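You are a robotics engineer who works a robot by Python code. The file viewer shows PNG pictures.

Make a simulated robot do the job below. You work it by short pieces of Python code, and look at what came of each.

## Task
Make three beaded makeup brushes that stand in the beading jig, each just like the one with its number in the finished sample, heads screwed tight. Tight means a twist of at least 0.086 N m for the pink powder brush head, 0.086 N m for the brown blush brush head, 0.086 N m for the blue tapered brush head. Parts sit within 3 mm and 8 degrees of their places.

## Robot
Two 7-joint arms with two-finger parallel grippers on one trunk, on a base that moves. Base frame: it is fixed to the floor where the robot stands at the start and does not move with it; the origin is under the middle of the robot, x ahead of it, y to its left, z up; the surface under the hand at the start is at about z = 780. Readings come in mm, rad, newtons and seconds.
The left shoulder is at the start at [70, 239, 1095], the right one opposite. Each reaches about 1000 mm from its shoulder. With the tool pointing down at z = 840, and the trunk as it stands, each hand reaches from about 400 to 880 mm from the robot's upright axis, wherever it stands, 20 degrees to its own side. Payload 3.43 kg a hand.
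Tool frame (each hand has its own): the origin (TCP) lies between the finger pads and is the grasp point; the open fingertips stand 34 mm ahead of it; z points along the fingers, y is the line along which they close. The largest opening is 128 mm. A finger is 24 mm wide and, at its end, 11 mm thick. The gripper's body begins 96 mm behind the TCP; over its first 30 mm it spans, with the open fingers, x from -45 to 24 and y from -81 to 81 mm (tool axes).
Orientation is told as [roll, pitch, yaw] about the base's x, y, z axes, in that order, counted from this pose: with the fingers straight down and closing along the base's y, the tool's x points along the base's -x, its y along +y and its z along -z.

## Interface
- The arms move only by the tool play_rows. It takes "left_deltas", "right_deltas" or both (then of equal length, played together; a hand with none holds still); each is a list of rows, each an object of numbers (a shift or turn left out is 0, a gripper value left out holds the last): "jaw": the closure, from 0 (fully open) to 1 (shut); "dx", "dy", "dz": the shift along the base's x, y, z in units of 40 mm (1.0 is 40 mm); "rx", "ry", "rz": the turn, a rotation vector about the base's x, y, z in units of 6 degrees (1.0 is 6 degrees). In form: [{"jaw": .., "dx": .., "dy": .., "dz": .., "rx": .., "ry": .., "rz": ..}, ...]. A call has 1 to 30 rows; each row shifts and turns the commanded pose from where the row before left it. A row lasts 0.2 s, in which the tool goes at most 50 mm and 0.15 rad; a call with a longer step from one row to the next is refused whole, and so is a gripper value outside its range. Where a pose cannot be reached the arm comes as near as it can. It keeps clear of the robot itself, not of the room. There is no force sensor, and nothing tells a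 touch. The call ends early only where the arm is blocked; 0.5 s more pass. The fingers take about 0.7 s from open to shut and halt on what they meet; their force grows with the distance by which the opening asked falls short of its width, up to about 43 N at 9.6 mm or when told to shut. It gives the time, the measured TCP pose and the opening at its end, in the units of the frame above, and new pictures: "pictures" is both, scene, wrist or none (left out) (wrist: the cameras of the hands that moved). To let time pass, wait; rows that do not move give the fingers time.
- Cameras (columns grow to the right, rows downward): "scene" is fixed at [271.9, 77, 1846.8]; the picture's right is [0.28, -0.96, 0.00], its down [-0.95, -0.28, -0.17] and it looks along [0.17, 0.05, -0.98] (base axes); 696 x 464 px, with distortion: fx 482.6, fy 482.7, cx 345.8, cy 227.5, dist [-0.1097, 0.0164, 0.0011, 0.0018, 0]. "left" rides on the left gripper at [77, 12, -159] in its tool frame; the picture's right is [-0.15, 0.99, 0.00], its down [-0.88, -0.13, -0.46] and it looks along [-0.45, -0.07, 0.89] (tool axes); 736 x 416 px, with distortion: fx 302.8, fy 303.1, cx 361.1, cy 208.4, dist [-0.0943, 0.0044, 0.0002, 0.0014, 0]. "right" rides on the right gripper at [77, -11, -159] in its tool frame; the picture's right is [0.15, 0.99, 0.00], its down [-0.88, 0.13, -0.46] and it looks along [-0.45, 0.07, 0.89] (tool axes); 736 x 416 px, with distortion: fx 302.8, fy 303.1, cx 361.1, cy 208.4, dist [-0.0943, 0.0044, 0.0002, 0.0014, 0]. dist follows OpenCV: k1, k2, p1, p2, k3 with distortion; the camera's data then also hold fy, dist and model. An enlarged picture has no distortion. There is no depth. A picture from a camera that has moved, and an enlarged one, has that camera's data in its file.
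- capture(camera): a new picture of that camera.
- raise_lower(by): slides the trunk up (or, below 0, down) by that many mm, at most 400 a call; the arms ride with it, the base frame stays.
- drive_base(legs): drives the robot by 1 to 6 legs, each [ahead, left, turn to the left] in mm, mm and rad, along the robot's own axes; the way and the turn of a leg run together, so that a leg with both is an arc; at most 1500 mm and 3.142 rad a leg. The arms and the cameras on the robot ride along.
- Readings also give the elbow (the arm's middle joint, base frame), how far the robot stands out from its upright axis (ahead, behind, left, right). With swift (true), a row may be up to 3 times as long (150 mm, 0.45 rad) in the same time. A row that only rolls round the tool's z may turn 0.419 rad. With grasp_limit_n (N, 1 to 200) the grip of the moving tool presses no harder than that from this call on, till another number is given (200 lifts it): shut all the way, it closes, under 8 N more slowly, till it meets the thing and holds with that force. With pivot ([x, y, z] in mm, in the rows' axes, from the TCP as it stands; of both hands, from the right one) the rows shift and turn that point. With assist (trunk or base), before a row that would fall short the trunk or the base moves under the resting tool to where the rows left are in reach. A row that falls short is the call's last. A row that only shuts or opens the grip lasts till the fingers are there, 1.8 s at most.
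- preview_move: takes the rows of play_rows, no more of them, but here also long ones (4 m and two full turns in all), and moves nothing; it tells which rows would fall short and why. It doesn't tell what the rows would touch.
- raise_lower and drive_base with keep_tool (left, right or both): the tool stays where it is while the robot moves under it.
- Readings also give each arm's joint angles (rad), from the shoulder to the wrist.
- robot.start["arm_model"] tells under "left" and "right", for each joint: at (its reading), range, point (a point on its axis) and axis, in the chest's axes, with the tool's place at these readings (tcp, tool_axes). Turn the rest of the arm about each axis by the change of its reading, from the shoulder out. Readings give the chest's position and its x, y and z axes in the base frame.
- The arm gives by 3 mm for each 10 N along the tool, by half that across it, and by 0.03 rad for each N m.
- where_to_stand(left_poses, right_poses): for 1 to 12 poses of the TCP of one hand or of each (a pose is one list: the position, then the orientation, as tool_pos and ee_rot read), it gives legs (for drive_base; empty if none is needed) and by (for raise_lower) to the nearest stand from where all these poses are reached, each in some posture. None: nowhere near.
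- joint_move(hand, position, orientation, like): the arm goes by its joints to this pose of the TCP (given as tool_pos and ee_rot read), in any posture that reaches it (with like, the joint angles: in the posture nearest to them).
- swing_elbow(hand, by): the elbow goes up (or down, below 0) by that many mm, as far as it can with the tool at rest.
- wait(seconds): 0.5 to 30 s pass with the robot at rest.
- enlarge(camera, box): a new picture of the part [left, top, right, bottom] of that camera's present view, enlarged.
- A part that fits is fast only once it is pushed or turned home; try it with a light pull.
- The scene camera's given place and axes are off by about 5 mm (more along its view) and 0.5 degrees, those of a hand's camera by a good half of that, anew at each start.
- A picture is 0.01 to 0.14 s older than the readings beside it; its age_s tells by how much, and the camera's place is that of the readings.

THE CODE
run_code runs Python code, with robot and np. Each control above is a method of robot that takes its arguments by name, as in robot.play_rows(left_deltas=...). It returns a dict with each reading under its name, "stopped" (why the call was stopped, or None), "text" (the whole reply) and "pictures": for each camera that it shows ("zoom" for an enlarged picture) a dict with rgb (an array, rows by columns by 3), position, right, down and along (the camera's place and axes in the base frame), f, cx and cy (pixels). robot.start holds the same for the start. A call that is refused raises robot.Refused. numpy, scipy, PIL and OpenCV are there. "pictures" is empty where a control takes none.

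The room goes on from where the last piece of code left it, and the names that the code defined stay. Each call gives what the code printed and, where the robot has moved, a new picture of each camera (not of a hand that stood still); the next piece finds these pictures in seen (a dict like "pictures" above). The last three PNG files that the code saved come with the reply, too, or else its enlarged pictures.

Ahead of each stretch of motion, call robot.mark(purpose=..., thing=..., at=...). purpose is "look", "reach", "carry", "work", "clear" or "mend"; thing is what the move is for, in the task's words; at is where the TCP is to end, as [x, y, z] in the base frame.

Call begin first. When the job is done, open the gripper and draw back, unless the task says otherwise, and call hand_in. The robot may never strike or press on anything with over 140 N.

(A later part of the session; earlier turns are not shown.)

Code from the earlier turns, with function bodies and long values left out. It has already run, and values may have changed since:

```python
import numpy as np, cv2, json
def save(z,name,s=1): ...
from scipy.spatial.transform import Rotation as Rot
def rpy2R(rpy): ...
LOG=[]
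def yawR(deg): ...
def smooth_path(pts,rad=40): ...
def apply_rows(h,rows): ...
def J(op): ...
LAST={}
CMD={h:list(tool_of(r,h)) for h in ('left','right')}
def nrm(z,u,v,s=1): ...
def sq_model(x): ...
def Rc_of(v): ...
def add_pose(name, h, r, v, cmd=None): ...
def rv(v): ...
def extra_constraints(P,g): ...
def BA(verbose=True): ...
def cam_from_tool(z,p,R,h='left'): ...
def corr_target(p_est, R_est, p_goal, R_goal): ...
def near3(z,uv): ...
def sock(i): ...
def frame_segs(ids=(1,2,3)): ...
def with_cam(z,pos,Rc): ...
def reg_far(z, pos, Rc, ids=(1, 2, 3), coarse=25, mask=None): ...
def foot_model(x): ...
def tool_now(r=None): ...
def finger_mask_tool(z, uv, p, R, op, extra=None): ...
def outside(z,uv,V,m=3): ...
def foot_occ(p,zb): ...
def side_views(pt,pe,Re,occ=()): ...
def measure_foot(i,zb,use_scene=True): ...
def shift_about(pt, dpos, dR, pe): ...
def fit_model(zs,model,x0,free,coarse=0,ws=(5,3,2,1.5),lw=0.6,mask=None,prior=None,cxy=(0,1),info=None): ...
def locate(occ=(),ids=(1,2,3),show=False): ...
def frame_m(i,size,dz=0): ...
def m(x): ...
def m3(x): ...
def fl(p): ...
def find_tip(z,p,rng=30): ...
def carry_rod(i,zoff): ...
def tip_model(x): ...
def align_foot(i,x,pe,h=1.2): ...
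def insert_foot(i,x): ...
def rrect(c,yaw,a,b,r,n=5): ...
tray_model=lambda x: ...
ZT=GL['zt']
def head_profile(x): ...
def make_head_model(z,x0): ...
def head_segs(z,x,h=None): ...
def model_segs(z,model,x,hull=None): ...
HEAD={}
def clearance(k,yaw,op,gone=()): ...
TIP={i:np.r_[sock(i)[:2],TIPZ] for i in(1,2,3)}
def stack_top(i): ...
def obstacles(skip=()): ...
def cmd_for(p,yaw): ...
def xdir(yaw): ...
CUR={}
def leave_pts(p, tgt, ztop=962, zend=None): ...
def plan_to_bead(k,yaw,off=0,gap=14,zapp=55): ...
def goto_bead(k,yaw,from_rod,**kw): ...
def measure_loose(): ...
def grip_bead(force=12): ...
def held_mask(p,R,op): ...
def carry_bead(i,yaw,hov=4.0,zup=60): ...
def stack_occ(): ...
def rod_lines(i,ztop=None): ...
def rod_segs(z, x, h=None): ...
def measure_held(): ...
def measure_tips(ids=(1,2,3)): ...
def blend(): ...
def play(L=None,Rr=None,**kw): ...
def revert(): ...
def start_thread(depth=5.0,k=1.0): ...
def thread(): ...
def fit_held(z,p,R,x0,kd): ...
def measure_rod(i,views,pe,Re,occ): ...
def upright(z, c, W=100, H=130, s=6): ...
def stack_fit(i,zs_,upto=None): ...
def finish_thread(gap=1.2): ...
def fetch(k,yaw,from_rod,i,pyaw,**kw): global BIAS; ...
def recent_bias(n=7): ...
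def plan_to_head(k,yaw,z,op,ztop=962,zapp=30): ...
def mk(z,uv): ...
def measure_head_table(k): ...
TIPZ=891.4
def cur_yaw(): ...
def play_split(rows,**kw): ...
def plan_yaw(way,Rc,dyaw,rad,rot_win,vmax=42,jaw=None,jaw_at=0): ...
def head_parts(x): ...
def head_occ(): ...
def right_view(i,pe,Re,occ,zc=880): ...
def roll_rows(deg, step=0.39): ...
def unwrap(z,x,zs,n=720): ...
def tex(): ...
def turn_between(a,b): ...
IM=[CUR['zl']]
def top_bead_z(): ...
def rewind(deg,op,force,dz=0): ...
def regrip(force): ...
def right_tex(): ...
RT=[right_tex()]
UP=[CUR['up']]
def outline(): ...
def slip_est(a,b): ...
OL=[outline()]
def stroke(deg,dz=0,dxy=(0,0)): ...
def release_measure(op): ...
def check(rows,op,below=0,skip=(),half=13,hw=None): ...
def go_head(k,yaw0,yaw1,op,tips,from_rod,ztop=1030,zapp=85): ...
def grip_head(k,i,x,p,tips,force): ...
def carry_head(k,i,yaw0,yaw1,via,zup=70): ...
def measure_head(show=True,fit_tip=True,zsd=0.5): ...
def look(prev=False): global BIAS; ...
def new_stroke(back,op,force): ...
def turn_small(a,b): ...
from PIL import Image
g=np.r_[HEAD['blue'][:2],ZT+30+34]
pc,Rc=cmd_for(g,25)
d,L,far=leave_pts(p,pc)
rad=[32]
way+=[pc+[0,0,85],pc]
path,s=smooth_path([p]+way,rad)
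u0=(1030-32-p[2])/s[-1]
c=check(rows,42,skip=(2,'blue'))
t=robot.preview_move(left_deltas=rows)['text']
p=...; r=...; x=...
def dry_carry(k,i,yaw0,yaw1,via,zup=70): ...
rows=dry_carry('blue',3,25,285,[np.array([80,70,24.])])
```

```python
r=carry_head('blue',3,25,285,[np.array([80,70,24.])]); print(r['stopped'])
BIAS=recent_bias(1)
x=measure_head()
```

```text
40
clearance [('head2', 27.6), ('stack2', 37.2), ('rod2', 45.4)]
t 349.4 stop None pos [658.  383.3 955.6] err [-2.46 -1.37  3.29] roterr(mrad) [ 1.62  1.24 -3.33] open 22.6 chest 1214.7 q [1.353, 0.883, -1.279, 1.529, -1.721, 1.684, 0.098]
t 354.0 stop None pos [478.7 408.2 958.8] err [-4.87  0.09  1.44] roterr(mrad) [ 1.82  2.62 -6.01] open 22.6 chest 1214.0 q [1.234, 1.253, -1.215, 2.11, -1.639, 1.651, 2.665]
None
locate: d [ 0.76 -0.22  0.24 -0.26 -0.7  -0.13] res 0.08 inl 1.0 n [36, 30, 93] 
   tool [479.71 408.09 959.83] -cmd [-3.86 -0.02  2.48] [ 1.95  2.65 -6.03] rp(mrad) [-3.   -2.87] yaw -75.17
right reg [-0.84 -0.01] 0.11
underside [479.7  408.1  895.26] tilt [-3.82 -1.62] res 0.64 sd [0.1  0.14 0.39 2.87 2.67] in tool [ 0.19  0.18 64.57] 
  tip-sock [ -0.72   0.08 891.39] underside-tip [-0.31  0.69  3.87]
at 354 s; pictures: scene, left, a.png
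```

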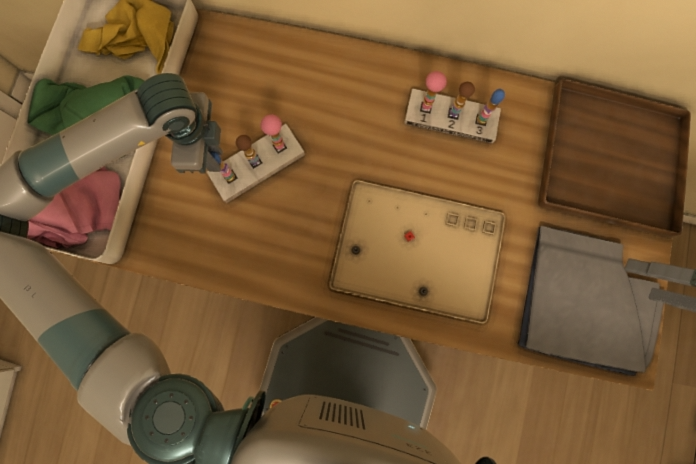

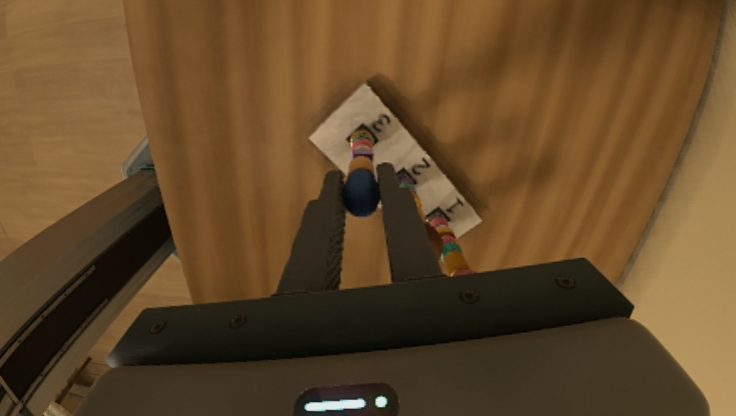

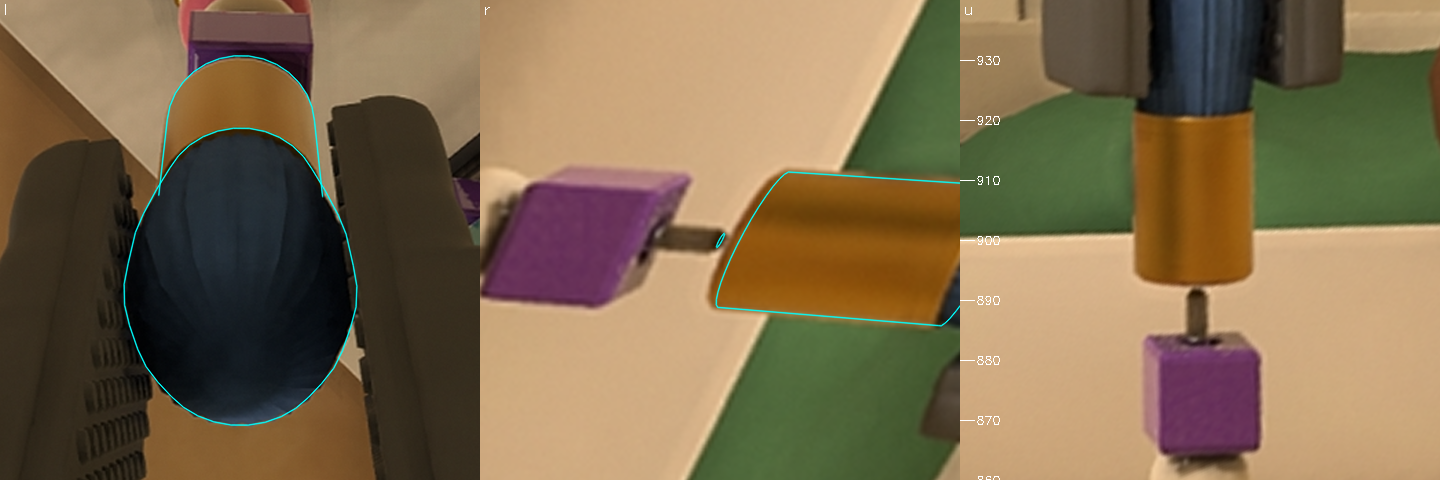

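```python
TIP[3]=np.r_[CUR['tip'][:2],TIPZ]
CUR['und']=(CUR['und']+CUR['Re'].T@(x[:3]-CUR['pe']))/2
d=CUR['tip']-(CUR['pe']+CUR['Re']@CUR['und']); print(d)
BIAS=CUR['pe']-CMD['left'][0]
gap=-d[2]; tot=gap+4.7
robot.mark(purpose="work",thing="screw the blue tapered brush head onto rod 3",at=fl(CUR['pe']+[d[0],d[1],-tot-2.8]))
rows=[dict(dx=0.75*d[0]/40,dy=0.75*d[1]/40,dz=-1.5/40)]+[dict(dz=-(tot-1.5)/4/40)]*4
r=play(rows)
x=look(); RT.append(right_tex()); UP.append(CUR['up']); OL.append(outline())
```

```text
[ 0.51 -0.52 -3.93]
t 355.3 stop None pos [479.2 407.7 952.2] err [-4.75 -0.02  3.47] roterr(mrad) [ 1.31  4.55 -8.02] open 22.5 chest 1214.1 q [1.22, 1.25, -1.22, 2.108, -1.651, 1.637, 2.663]
locate: d [ 0.46  0.14  0.    0.04 -0.38 -0.3 ] res 0.08 inl 0.97 n [39, 32, 96] 
   tool [480.2  406.95 952.28] -cmd [-3.75 -0.77  3.56] [ 1.04  2.97 -6.65] rp(mrad) [-3.54 -3.67] yaw -75.21
right reg [-0.76  0.01] 0.09
underside [479.94 406.79 887.22] tilt [-0.03  3.97] res 0.68 sd [0.09 0.17 0.45 3.34 2.76] in tool [ 0.15 -0.06 65.06] 
  tip-sock [ -0.72   0.08 891.4 ] underside-tip [-0.07 -0.62 -4.18]
top bead z 882.82 yaw -1.2 gap 4.4 res 0.3
at 355 s; pictures: scene, left, a.png
```

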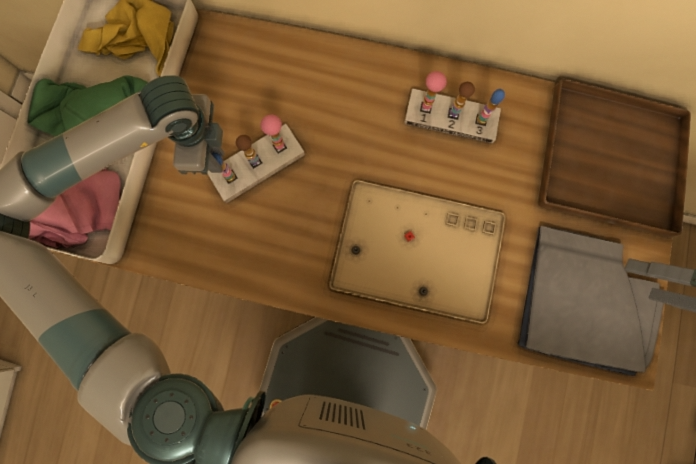

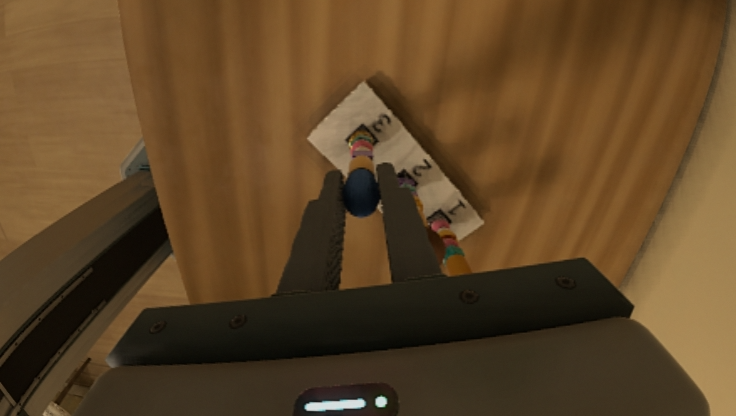

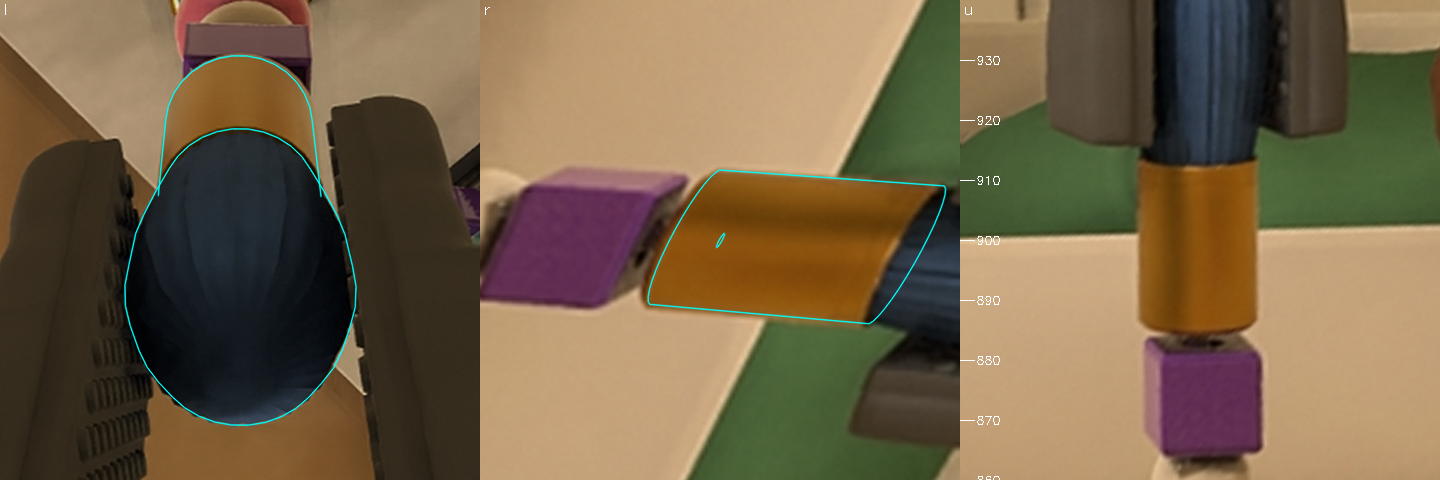

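```python
stroke(318,-1.8)
```

```text
t 359.3 stop None pos [480.1 407.4 950.7] err [-3.85 -0.32  3.77] roterr(mrad) [ 3.57 -0.63 -4.04] open 22.5 chest 1215.1 q [1.274, 1.257, -1.293, 2.112, -1.653, 1.607, -2.878]
locate: d [ 0.21 -0.24  0.11 -0.15 -0.14 -0.02] res 0.19 inl 1.0 n [0, 0, 80] 
   tool [480.19 406.75 950.51] -cmd [-3.76 -0.97  3.58] [ 2.93 -1.5  -3.67] rp(mrad) [-1.06 -3.08] yaw -33.04
right reg [-0.74 -0.11] 0.13
underside [480.32 406.71 885.74] tilt [ 0.83 -1.89] res 0.76 sd [0.1  0.14 0.32 3.08 2.75] in tool [ 0.08  0.1  64.77] 
  tip-sock [ -0.72   0.08 891.4 ] underside-tip [ 0.31 -0.7  -5.66]
top bead z 882.76 yaw -8.4 gap 2.97 res 0.08
outline shift in the hand [(0.0, 0.82), (-32.5, 0.28), (40.5, 0.24)]
at 359 s; pictures: scene, left, a.png, b.png
```

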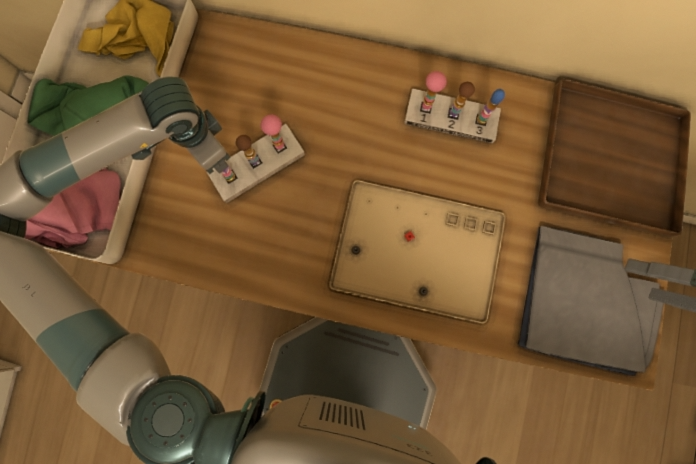

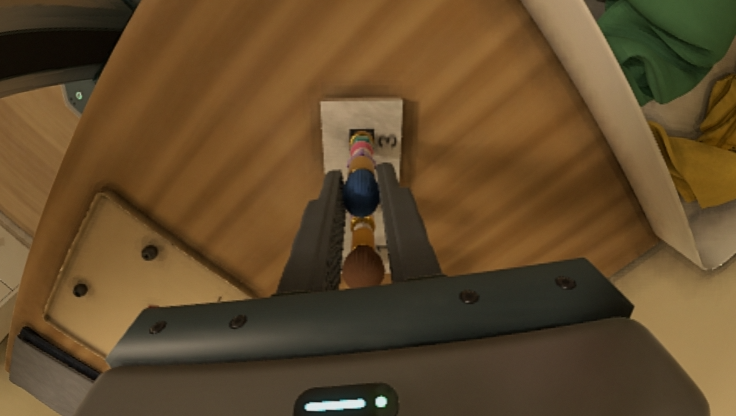

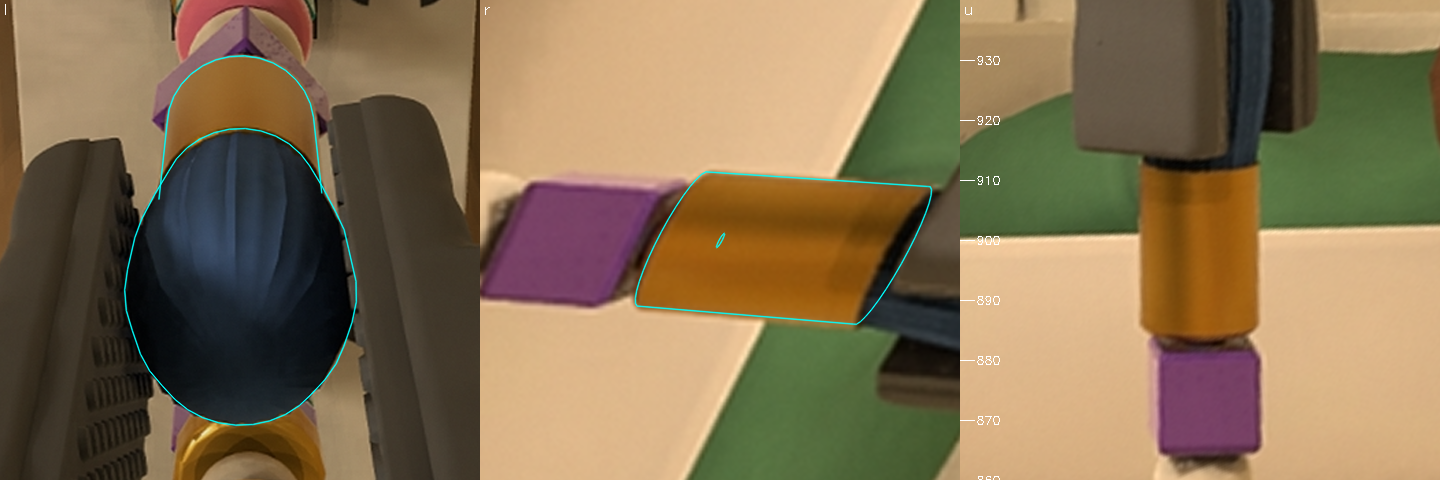

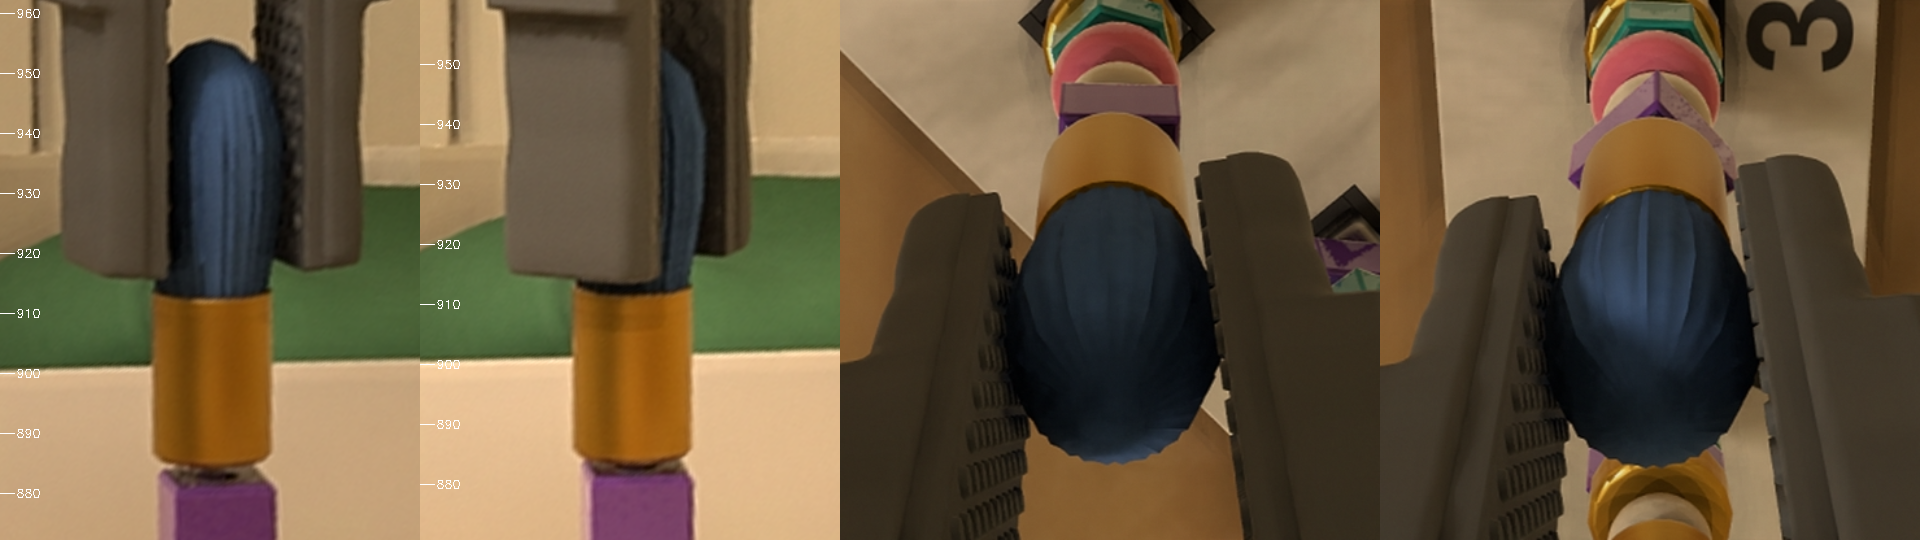

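```python
new_stroke(318,33,5); stroke(318,-1.0)
```

```text
t 360.2 stop None pos [480.2 406.9 949.7] err [-3.75 -0.82  2.77] roterr(mrad) [ 4.41 -1.18 -6.04] open 32.6 chest 1215.1 q [1.272, 1.255, -1.293, 2.11, -1.655, 1.607, -2.88]
t 364.0 stop None pos [479.8 406.6 949.2] err [-4.15 -1.12  2.27] roterr(mrad) [ 7.5  -3.09 -1.99] open 32.6 chest 1215.0 q [1.211, 1.25, -1.218, 2.114, -1.665, 1.634, 2.677]
t 365.6 stop None pos [479.1 405.3 949.8] err [-4.85 -2.42  2.87] roterr(mrad) [ 5.31 -2.65 -1.99] open 22.1 chest 1215.0 q [1.211, 1.25, -1.215, 2.112, -1.662, 1.632, 2.674]
locate: d [ 1.12 -0.65  0.27 -0.44 -0.79  0.52] res 0.11 inl 0.89 n [36, 30, 99] 
   tool [480.99 405.82 949.92] -cmd [-2.96 -1.9   3.  ] [ 4.36 -2.75 -0.85] rp(mrad) [ 2.85 -1.95] yaw -74.88
right reg [-0.89  0.05] 0.19
underside [480.58 407.1  885.74] tilt [-0.64  3.03] res 0.79 sd [0.1  0.16 0.34 3.12 2.9 ] in tool [ 1.47 -0.25 64.18] 
  tip-sock [ -0.72   0.08 891.4 ] underside-tip [ 0.57 -0.31 -5.66]
top bead z 882.89 yaw -8.2 gap 2.86 res 0.12
t 369.6 stop None pos [480.6 407.4 948.3] err [-3.35 -0.32  2.37] roterr(mrad) [-1.72  0.41 -6.05] open 22.1 chest 1215.9 q [1.267, 1.257, -1.295, 2.108, -1.653, 1.6, -2.885]
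locate: d [ 0.35  0.02  0.09  0.01 -0.22  0.06] res 0.18 inl 1.0 n [0, 0, 80] 
   tool [480.71 406.84 948.94] -cmd [-3.24 -0.88  3.02] [-1.98  0.17 -6.03] rp(mrad) [-6.09 -4.35] yaw -33.17
right reg [-0.86 -0.02] 0.16
underside [480.14 407.14 884.25] tilt [-1.23 -2.31] res 0.88 sd [0.11 0.15 0.33 3.49 2.78] in tool [ 0.93  0.34 64.69] 
  tip-sock [ -0.72   0.08 891.4 ] underside-tip [ 0.13 -0.27 -7.15]
top bead z 882.97 yaw -8.3 gap 1.29 res 0.13
outline shift in the hand [(1.0, 0.55), (30.0, 0.33), (42.0, 0.3)]
at 370 s; pictures: scene, a.png, b.png
```

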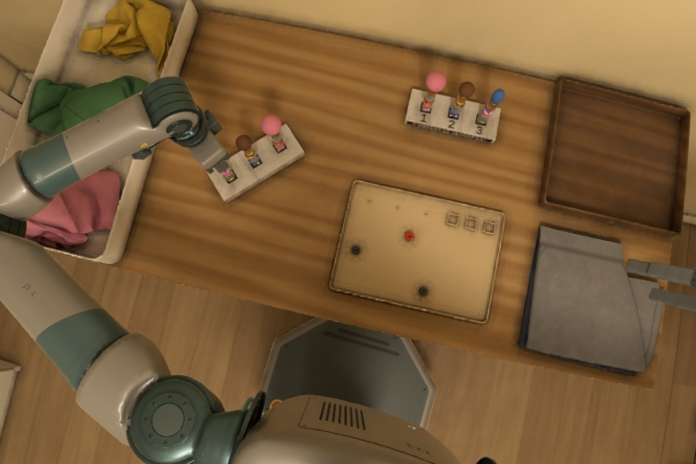

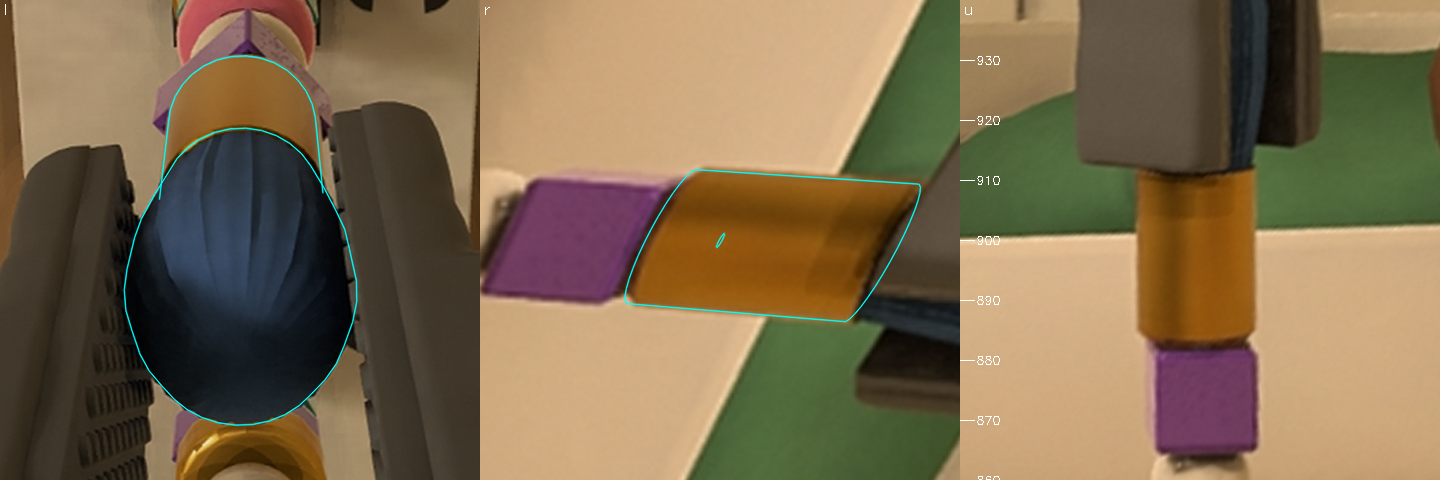

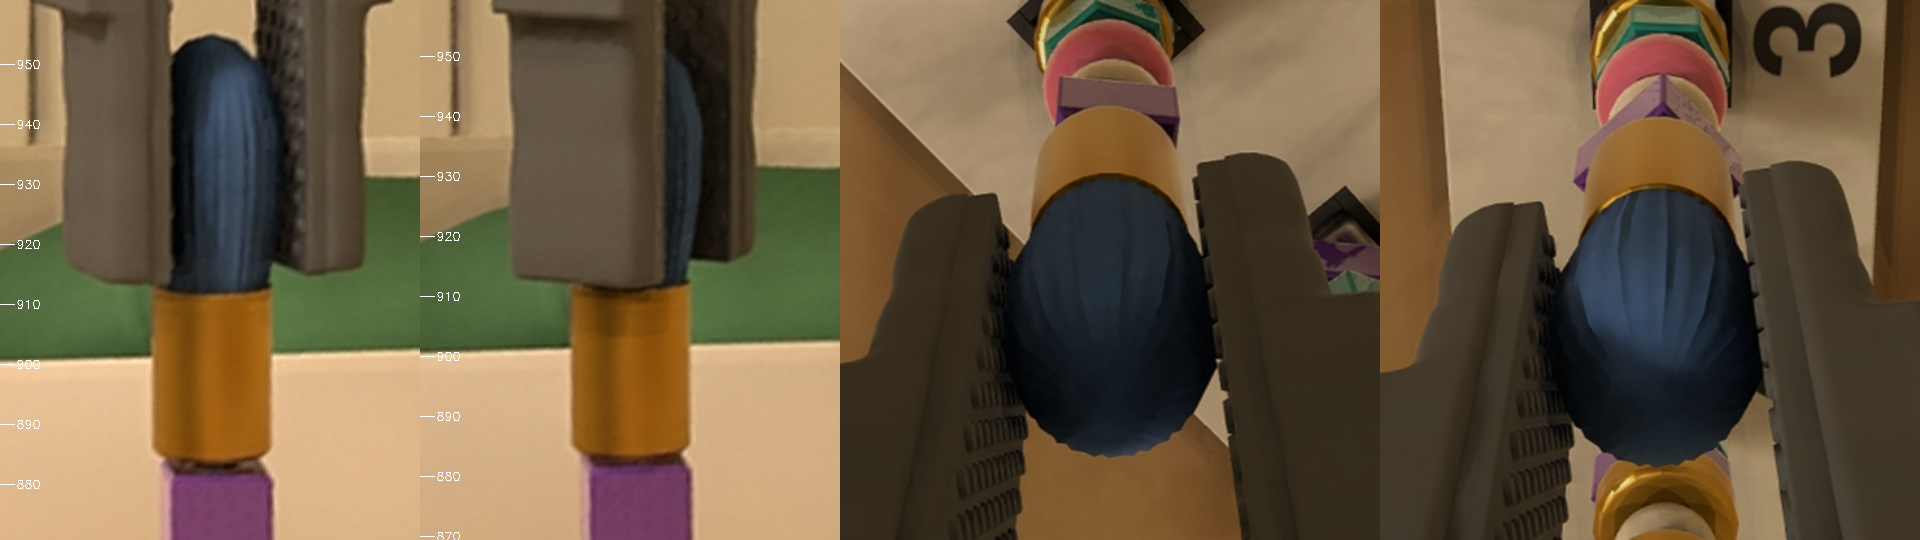

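```python
new_stroke(318,33,5); stroke(318,-0.8)
```

```text
t 370.2 stop None pos [480.4 406.9 948.5] err [-3.55 -0.82  2.57] roterr(mrad) [-0.63  2.09 -6.05] open 32.4 chest 1215.9 q [1.269, 1.255, -1.293, 2.108, -1.653, 1.602, -2.882]
t 374.0 stop None pos [480.5 407.5 948.4] err [-3.45 -0.22  2.47] roterr(mrad) [ 4.34 -2.92 -4.99] open 32.4 chest 1214.6 q [1.203, 1.25, -1.213, 2.114, -1.669, 1.63, 2.67]
t 375.7 stop None pos [480.5 407.5 948.1] err [-3.45 -0.22  2.17] roterr(mrad) [ 2.15 -2.47 -4.99] open 22.3 chest 1214.6 q [1.201, 1.25, -1.211, 2.11, -1.667, 1.628, 2.669]
locate: d [ 0.1  -0.58  0.48 -0.52 -0.26  0.43] res 0.12 inl 1.0 n [35, 28, 102] 
   tool [480.66 406.74 948.51] -cmd [-3.29 -0.98  2.58] [ 1.86 -3.28 -3.55] rp(mrad) [ 2.71 -4.49] yaw -75.03
right reg [-0.92 -0.01] 0.21
underside [480.3  407.19 884.3 ] tilt [-3.3   3.99] res 0.65 sd [0.1  0.16 0.39 3.11 2.87] in tool [ 0.81 -0.41 64.21] 
  tip-sock [ -0.72   0.08 891.4 ] underside-tip [ 0.29 -0.22 -7.1 ]
top bead z 882.97 yaw -8.2 gap 1.33 res 0.15
t 379.7 stop None pos [480.2 406.3 947.9] err [-3.75 -1.42  2.77] roterr(mrad) [ 1.6   1.84 -8.05] open 22.4 chest 1214.9 q [1.286, 1.253, -1.316, 2.108, -1.653, 1.599, -2.878]
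locate: d [ 0.62 -0.81  0.23 -0.52 -0.41 -0.03] res 0.1 inl 1.0 n [0, 0, 80] 
   tool [481.18 406.07 947.79] -cmd [-2.77 -1.64  2.66] [ 2.62  1.74 -5.95] rp(mrad) [-3.09 -0.52] yaw -33.17
right reg [-0.9  -0.06] 0.19
underside [480.49 406.49 883.95] tilt [2.58 1.38] res 0.74 sd [0.1  0.14 0.29 3.15 2.79] in tool [ 0.84  0.17 63.84] 
  tip-sock [ -0.72   0.08 891.4 ] underside-tip [ 0.48 -0.91 -7.45]
top bead z 882.85 yaw -8.3 gap 1.1 res 0.1
outline shift in the hand [(1.0, 0.76), (54.0, 0.2), (33.0, 0.19)]
at 380 s; pictures: scene, a.png, b.png
```

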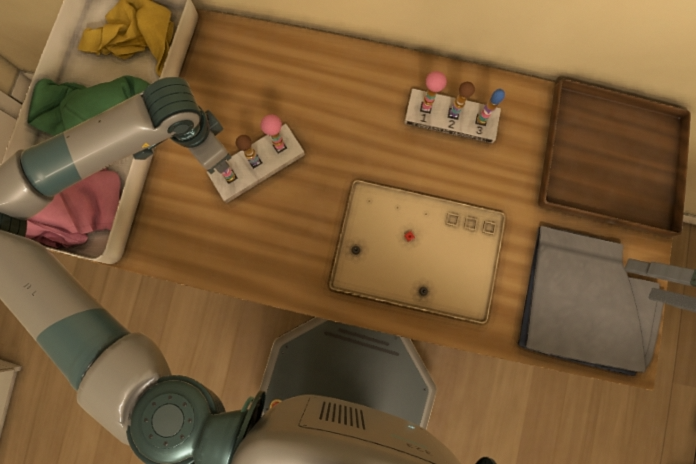

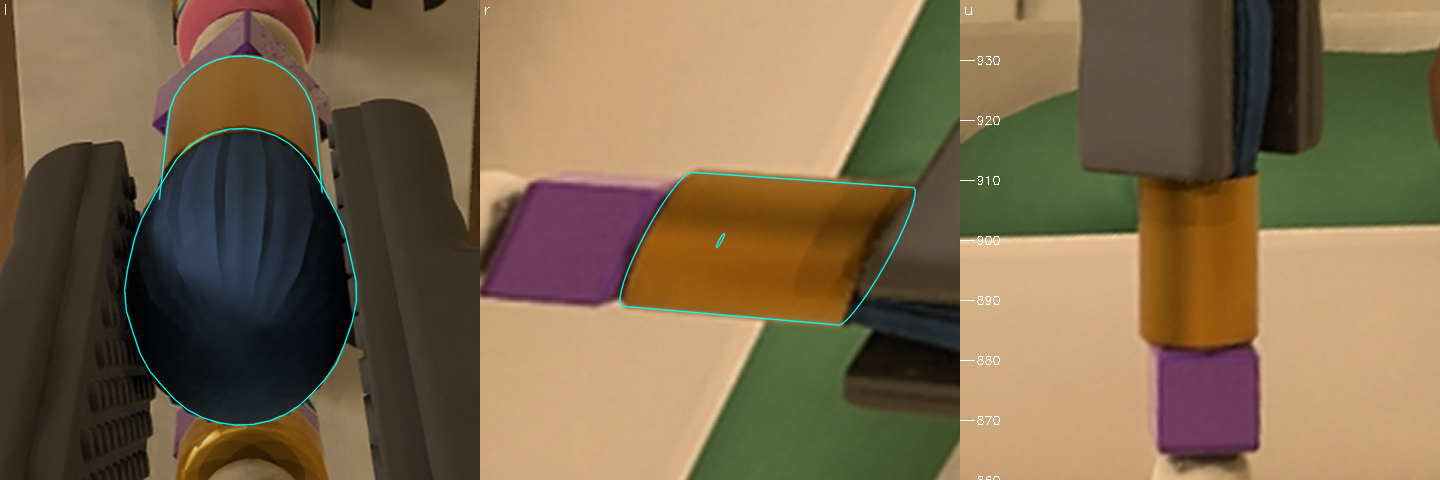

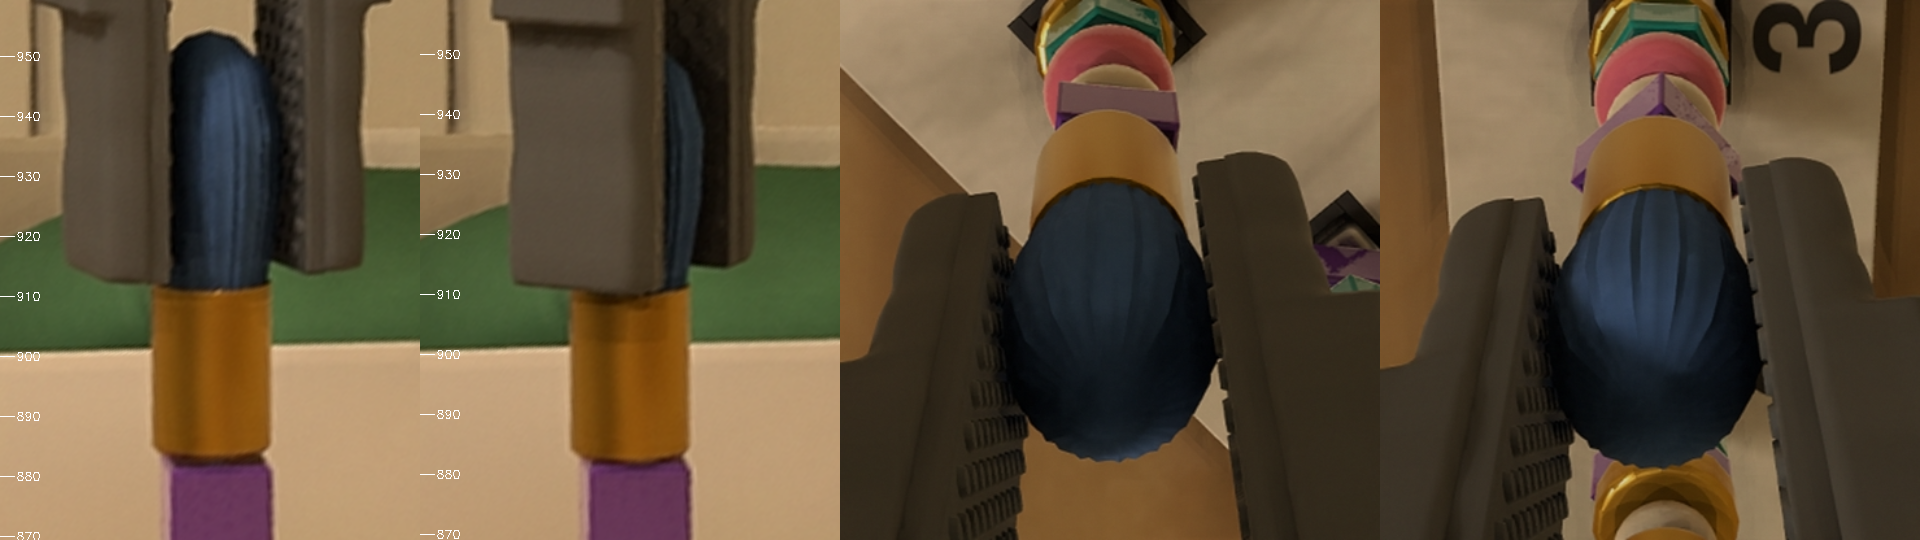

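```python
new_stroke(318,33,7)
off=CUR['x'][:2]-CUR['pe'][:2]; print('head - tool',off)
stroke(205,-0.4,tuple(0.5*off))
```

```text
t 381.0 stop None pos [480.5 405.8 947.4] err [-3.45 -1.92  2.27] roterr(mrad) [ 2.69  3.51 -8.05] open 33.9 chest 1214.9 q [1.286, 1.255, -1.316, 2.108, -1.653, 1.6, -2.88]
t 384.8 stop None pos [480.5 405.8 947.6] err [-3.45 -1.92  2.47] roterr(mrad) [ 0.67 -0.8  -4.  ] open 33.9 chest 1214.5 q [1.204, 1.248, -1.213, 2.11, -1.665, 1.63, 2.67]
t 385.7 stop None pos [480.3 405.4 947.7] err [-3.65 -2.32  2.57] roterr(mrad) [ 2.52  3.85 -3.02] open 22.8 chest 1214.5 q [1.204, 1.246, -1.213, 2.108, -1.663, 1.635, 2.672]
locate: d [ 0.31  0.49  0.12  0.24 -0.32  0.19] res 0.08 inl 0.93 n [37, 30, 100] 
   tool [480.68 406.25 947.43] -cmd [-3.27 -1.46  2.3 ] [ 3.33  2.77 -1.85] rp(mrad) [-2.74 -1.5 ] yaw -74.93
right reg [-0.82 -0.08] 0.1
underside [480.37 407.08 883.91] tilt [-1.08  1.4 ] res 0.7 sd [0.1  0.15 0.3  3.2  2.8 ] in tool [ 0.97  0.08 63.52] 
  tip-sock [ -0.72   0.08 891.4 ] underside-tip [ 0.36 -0.33 -7.49]
top bead z 882.83 yaw -8.1 gap 1.08 res 0.14
head - tool [-0.31  0.82]
t 388.7 stop None pos [480.  406.3 947.2] err [-3.8  -1.83  2.47] roterr(mrad) [-3.84  5.18 -3.29] open 22.7 chest 1215.2 q [1.269, 1.257, -1.297, 2.105, -1.649, 1.602, -0.913]
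locate: d [-0.07  0.24  0.08  0.18  0.1  -0.52] res 0.11 inl 1.0 n [139, 200, 127] 
   tool [480.24 407.13 947.22] -cmd [-3.55 -1.    2.49] [-3.27  7.03 -2.94] rp(mrad) [4.92 9.76] yaw 80.01
right reg [-0.89 -0.1 ] 0.15
underside [480.02 406.58 883.63] tilt [ 8.44 -0.45] res 0.66 sd [0.11 0.16 0.34 3.23 2.89] in tool [-0.04 -0.19 63.59] 
  tip-sock [ -0.72   0.08 891.4 ] underside-tip [ 0.01 -0.83 -7.77]
top bead z 882.7 yaw -8.4 gap 0.93 res 0.06
outline shift in the hand [(-4.5, 0.55), (2.5, 0.52), (42.5, 0.36)]
at 389 s; pictures: scene, left, a.png, b.png
```

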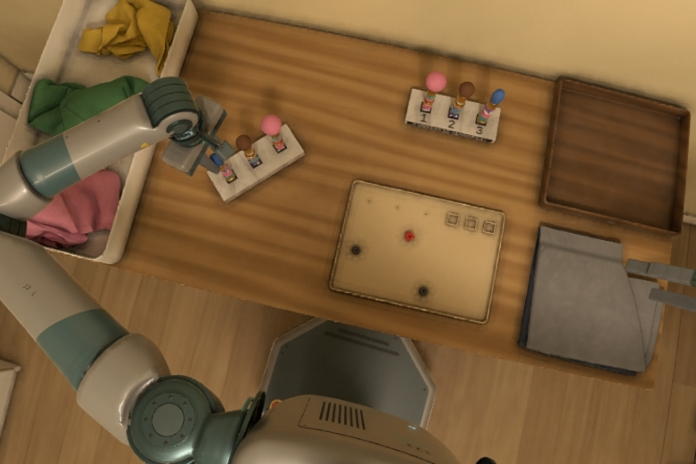

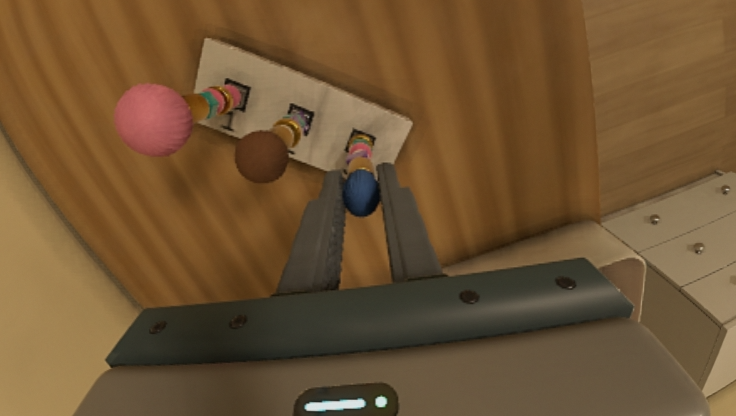

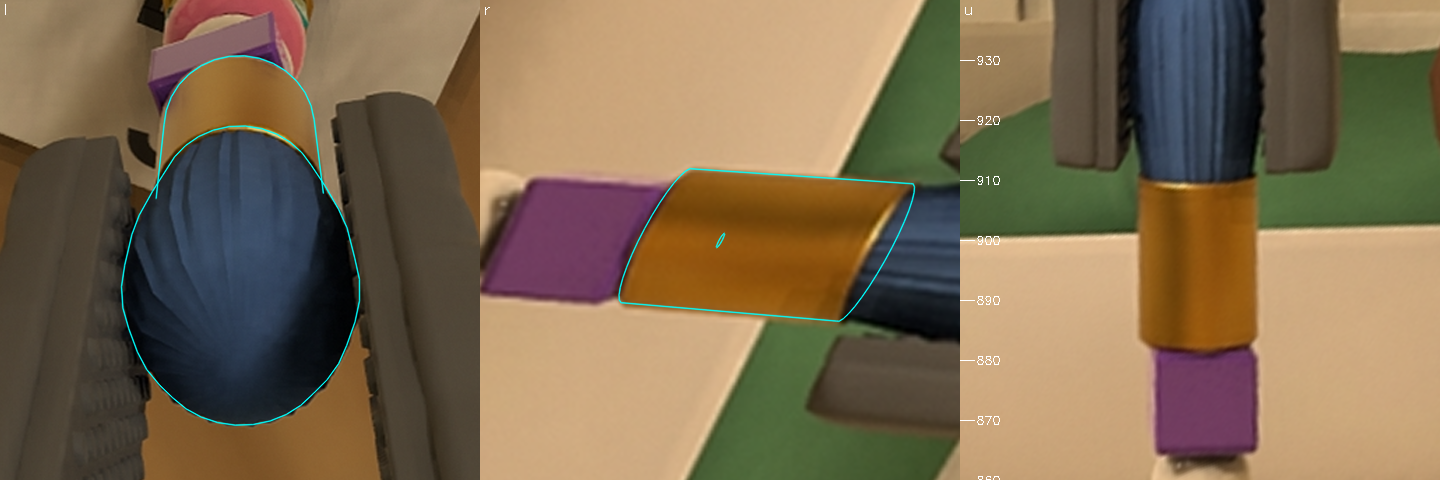

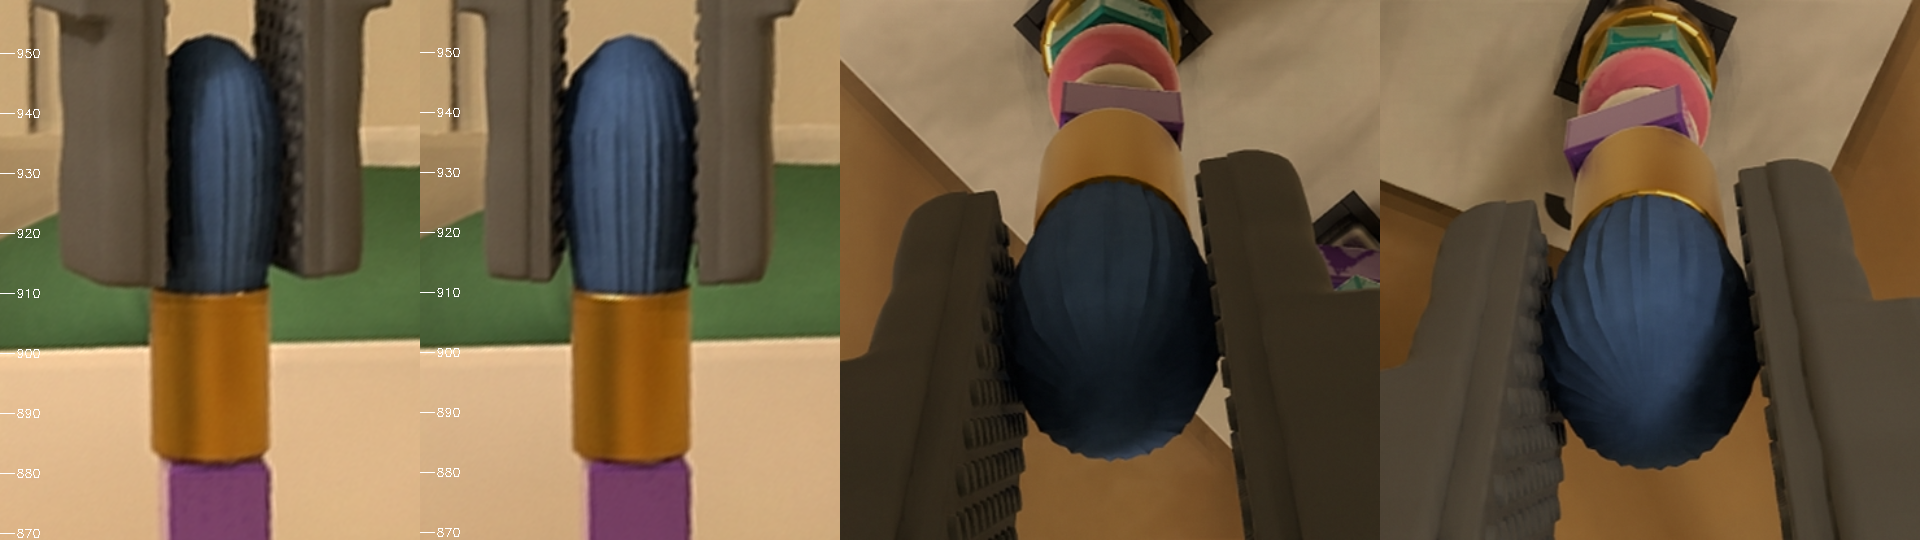

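```python
stroke(28); print('head turned by',turn_small(RT[-2],RT[-1]))
```

```text
t 389.7 stop None pos [480.3 406.1 947.2] err [-3.5  -2.03  2.47] roterr(mrad) [1.19 6.39 0.4 ] open 22.6 chest 1215.2 q [1.264, 1.253, -1.29, 2.105, -1.653, 1.607, -1.395]
locate: d [-0.02 -0.08 -0.11 -0.07  0.01  0.64] res 0.19 inl 0.99 n [140, 222, 149] 
   tool [480.47 406.82 947.16] -cmd [-3.32 -1.3   2.44] [1.29 6.53 2.11] rp(mrad) [2.18 7.01] yaw 52.29
right reg [-0.77 -0.06] 0.11
underside [480.13 406.97 883.59] tilt [6.6  1.01] res 0.83 sd [0.12 0.15 0.33 3.09 3.15] in tool [-0.35  0.22 63.58] 
  tip-sock [ -0.72   0.08 891.4 ] underside-tip [ 0.12 -0.44 -7.81]
top bead z 882.78 yaw -8.2 gap 0.81 res 0.16
outline shift in the hand [(-1.5, 0.67), (29.0, 0.23), (-35.5, 0.12)]
head turned by [(25.0, 0.79), (-0.5, 0.74), (37.0, 0.65)]
at 390 s; pictures: scene, left, a.png, b.png
```

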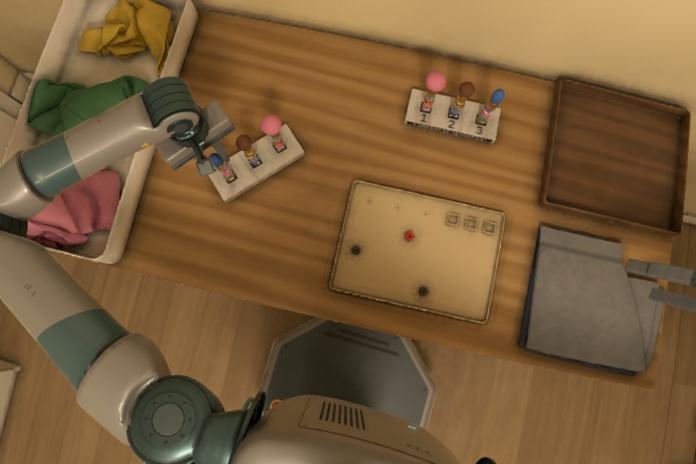

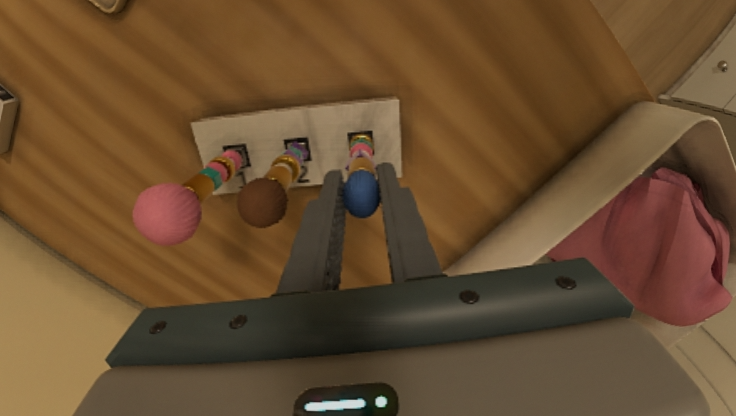

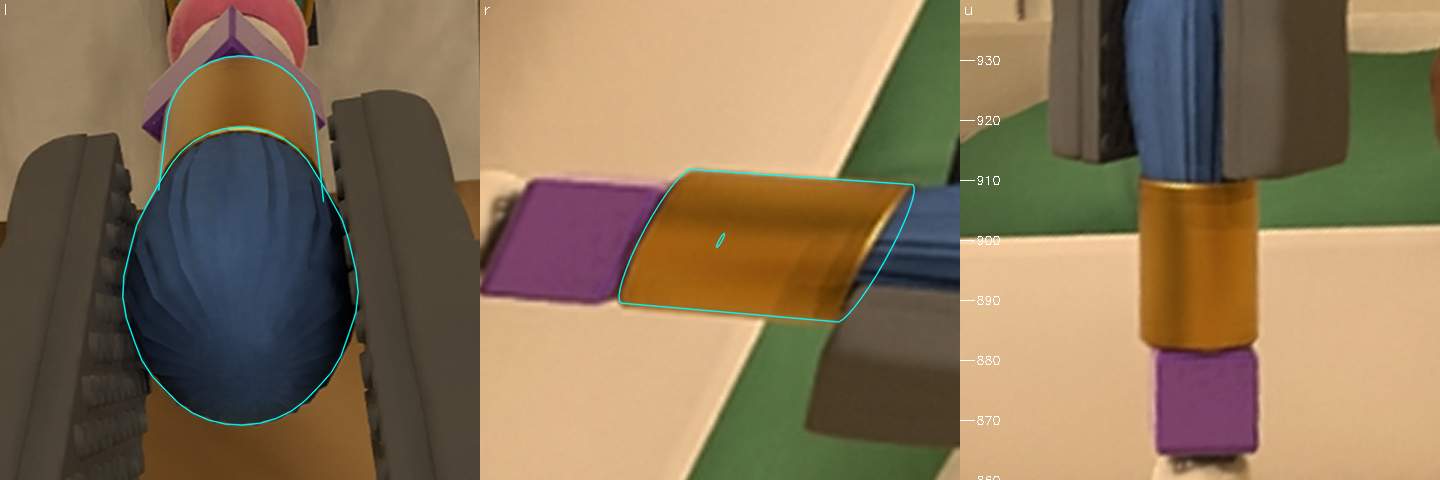

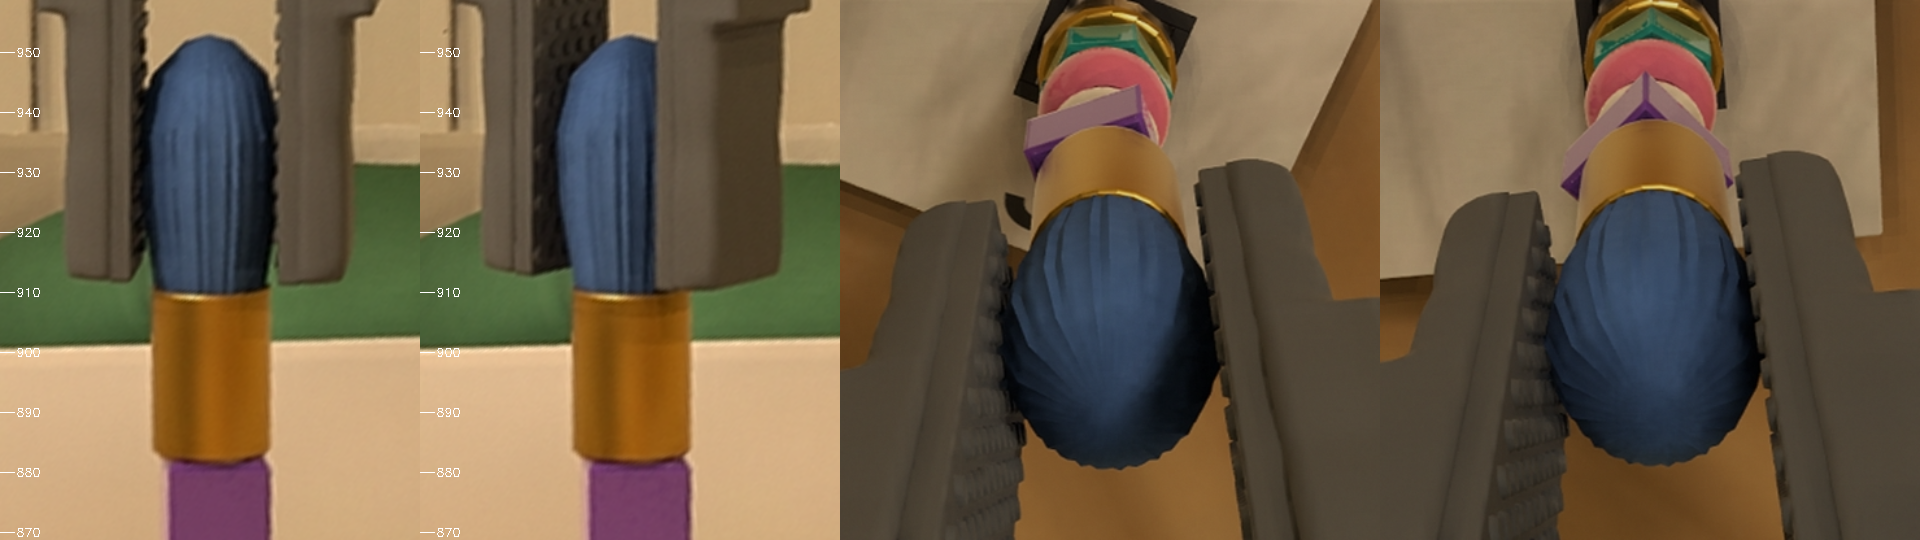

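```python
A,Ma=RT[-2];B,Mb=RT[-1]; print(A.shape)
def nrm(A,M):
    s=A[M].std(); return np.clip(128+45*A/s*M,0,255).astype(np.uint8)
cols=np.where(Ma.any(0)|Mb.any(0))[0]; print(cols.min(),cols.max(),len(cols))
im=np.vstack([nrm(A,Ma),np.zeros((3,A.shape[1]),np.uint8),nrm(B,Mb)])[:,cols.min():cols.max()+1]
im=cv2.resize(im,None,fx=1400/im.shape[1],fy=500/im.shape[0],interpolation=cv2.INTER_CUBIC); save(np.dstack([im]*3),'a.png')
save(np.hstack([cv2.resize(z_['rgb'][100:400,240:500],None,fx=3,fy=3,interpolation=cv2.INTER_CUBIC) for z_ in IM[-2:]]),'b.png')
print([ (round(t_,1),np.round(1000*Rot.from_matrix(rpy2R(d['left_ee_rot'])@R_.T).as_rotvec()[2],1)) for t_,p_,R_,d in LOG[-16:]])
```

```text
(30, 720)
389 668 280
[(354.0, np.float64(-6.0)), (355.3, np.float64(-8.0)), (359.3, np.float64(-4.0)), (360.2, np.float64(-6.0)), (364.0, np.float64(-2.0)), (365.6, np.float64(-2.0)), (369.6, np.float64(-6.1)), (370.2, np.float64(-6.1)), (374.0, np.float64(-5.0)), (375.7, np.float64(-5.0)), (379.7, np.float64(-8.0)), (381.0, np.float64(-8.0)), (384.8, np.float64(-4.0)), (385.7, np.float64(-3.0)), (388.7, np.float64(-3.3)), (389.7, np.float64(0.4))]
at 390 s; pictures: a.png, b.png
```

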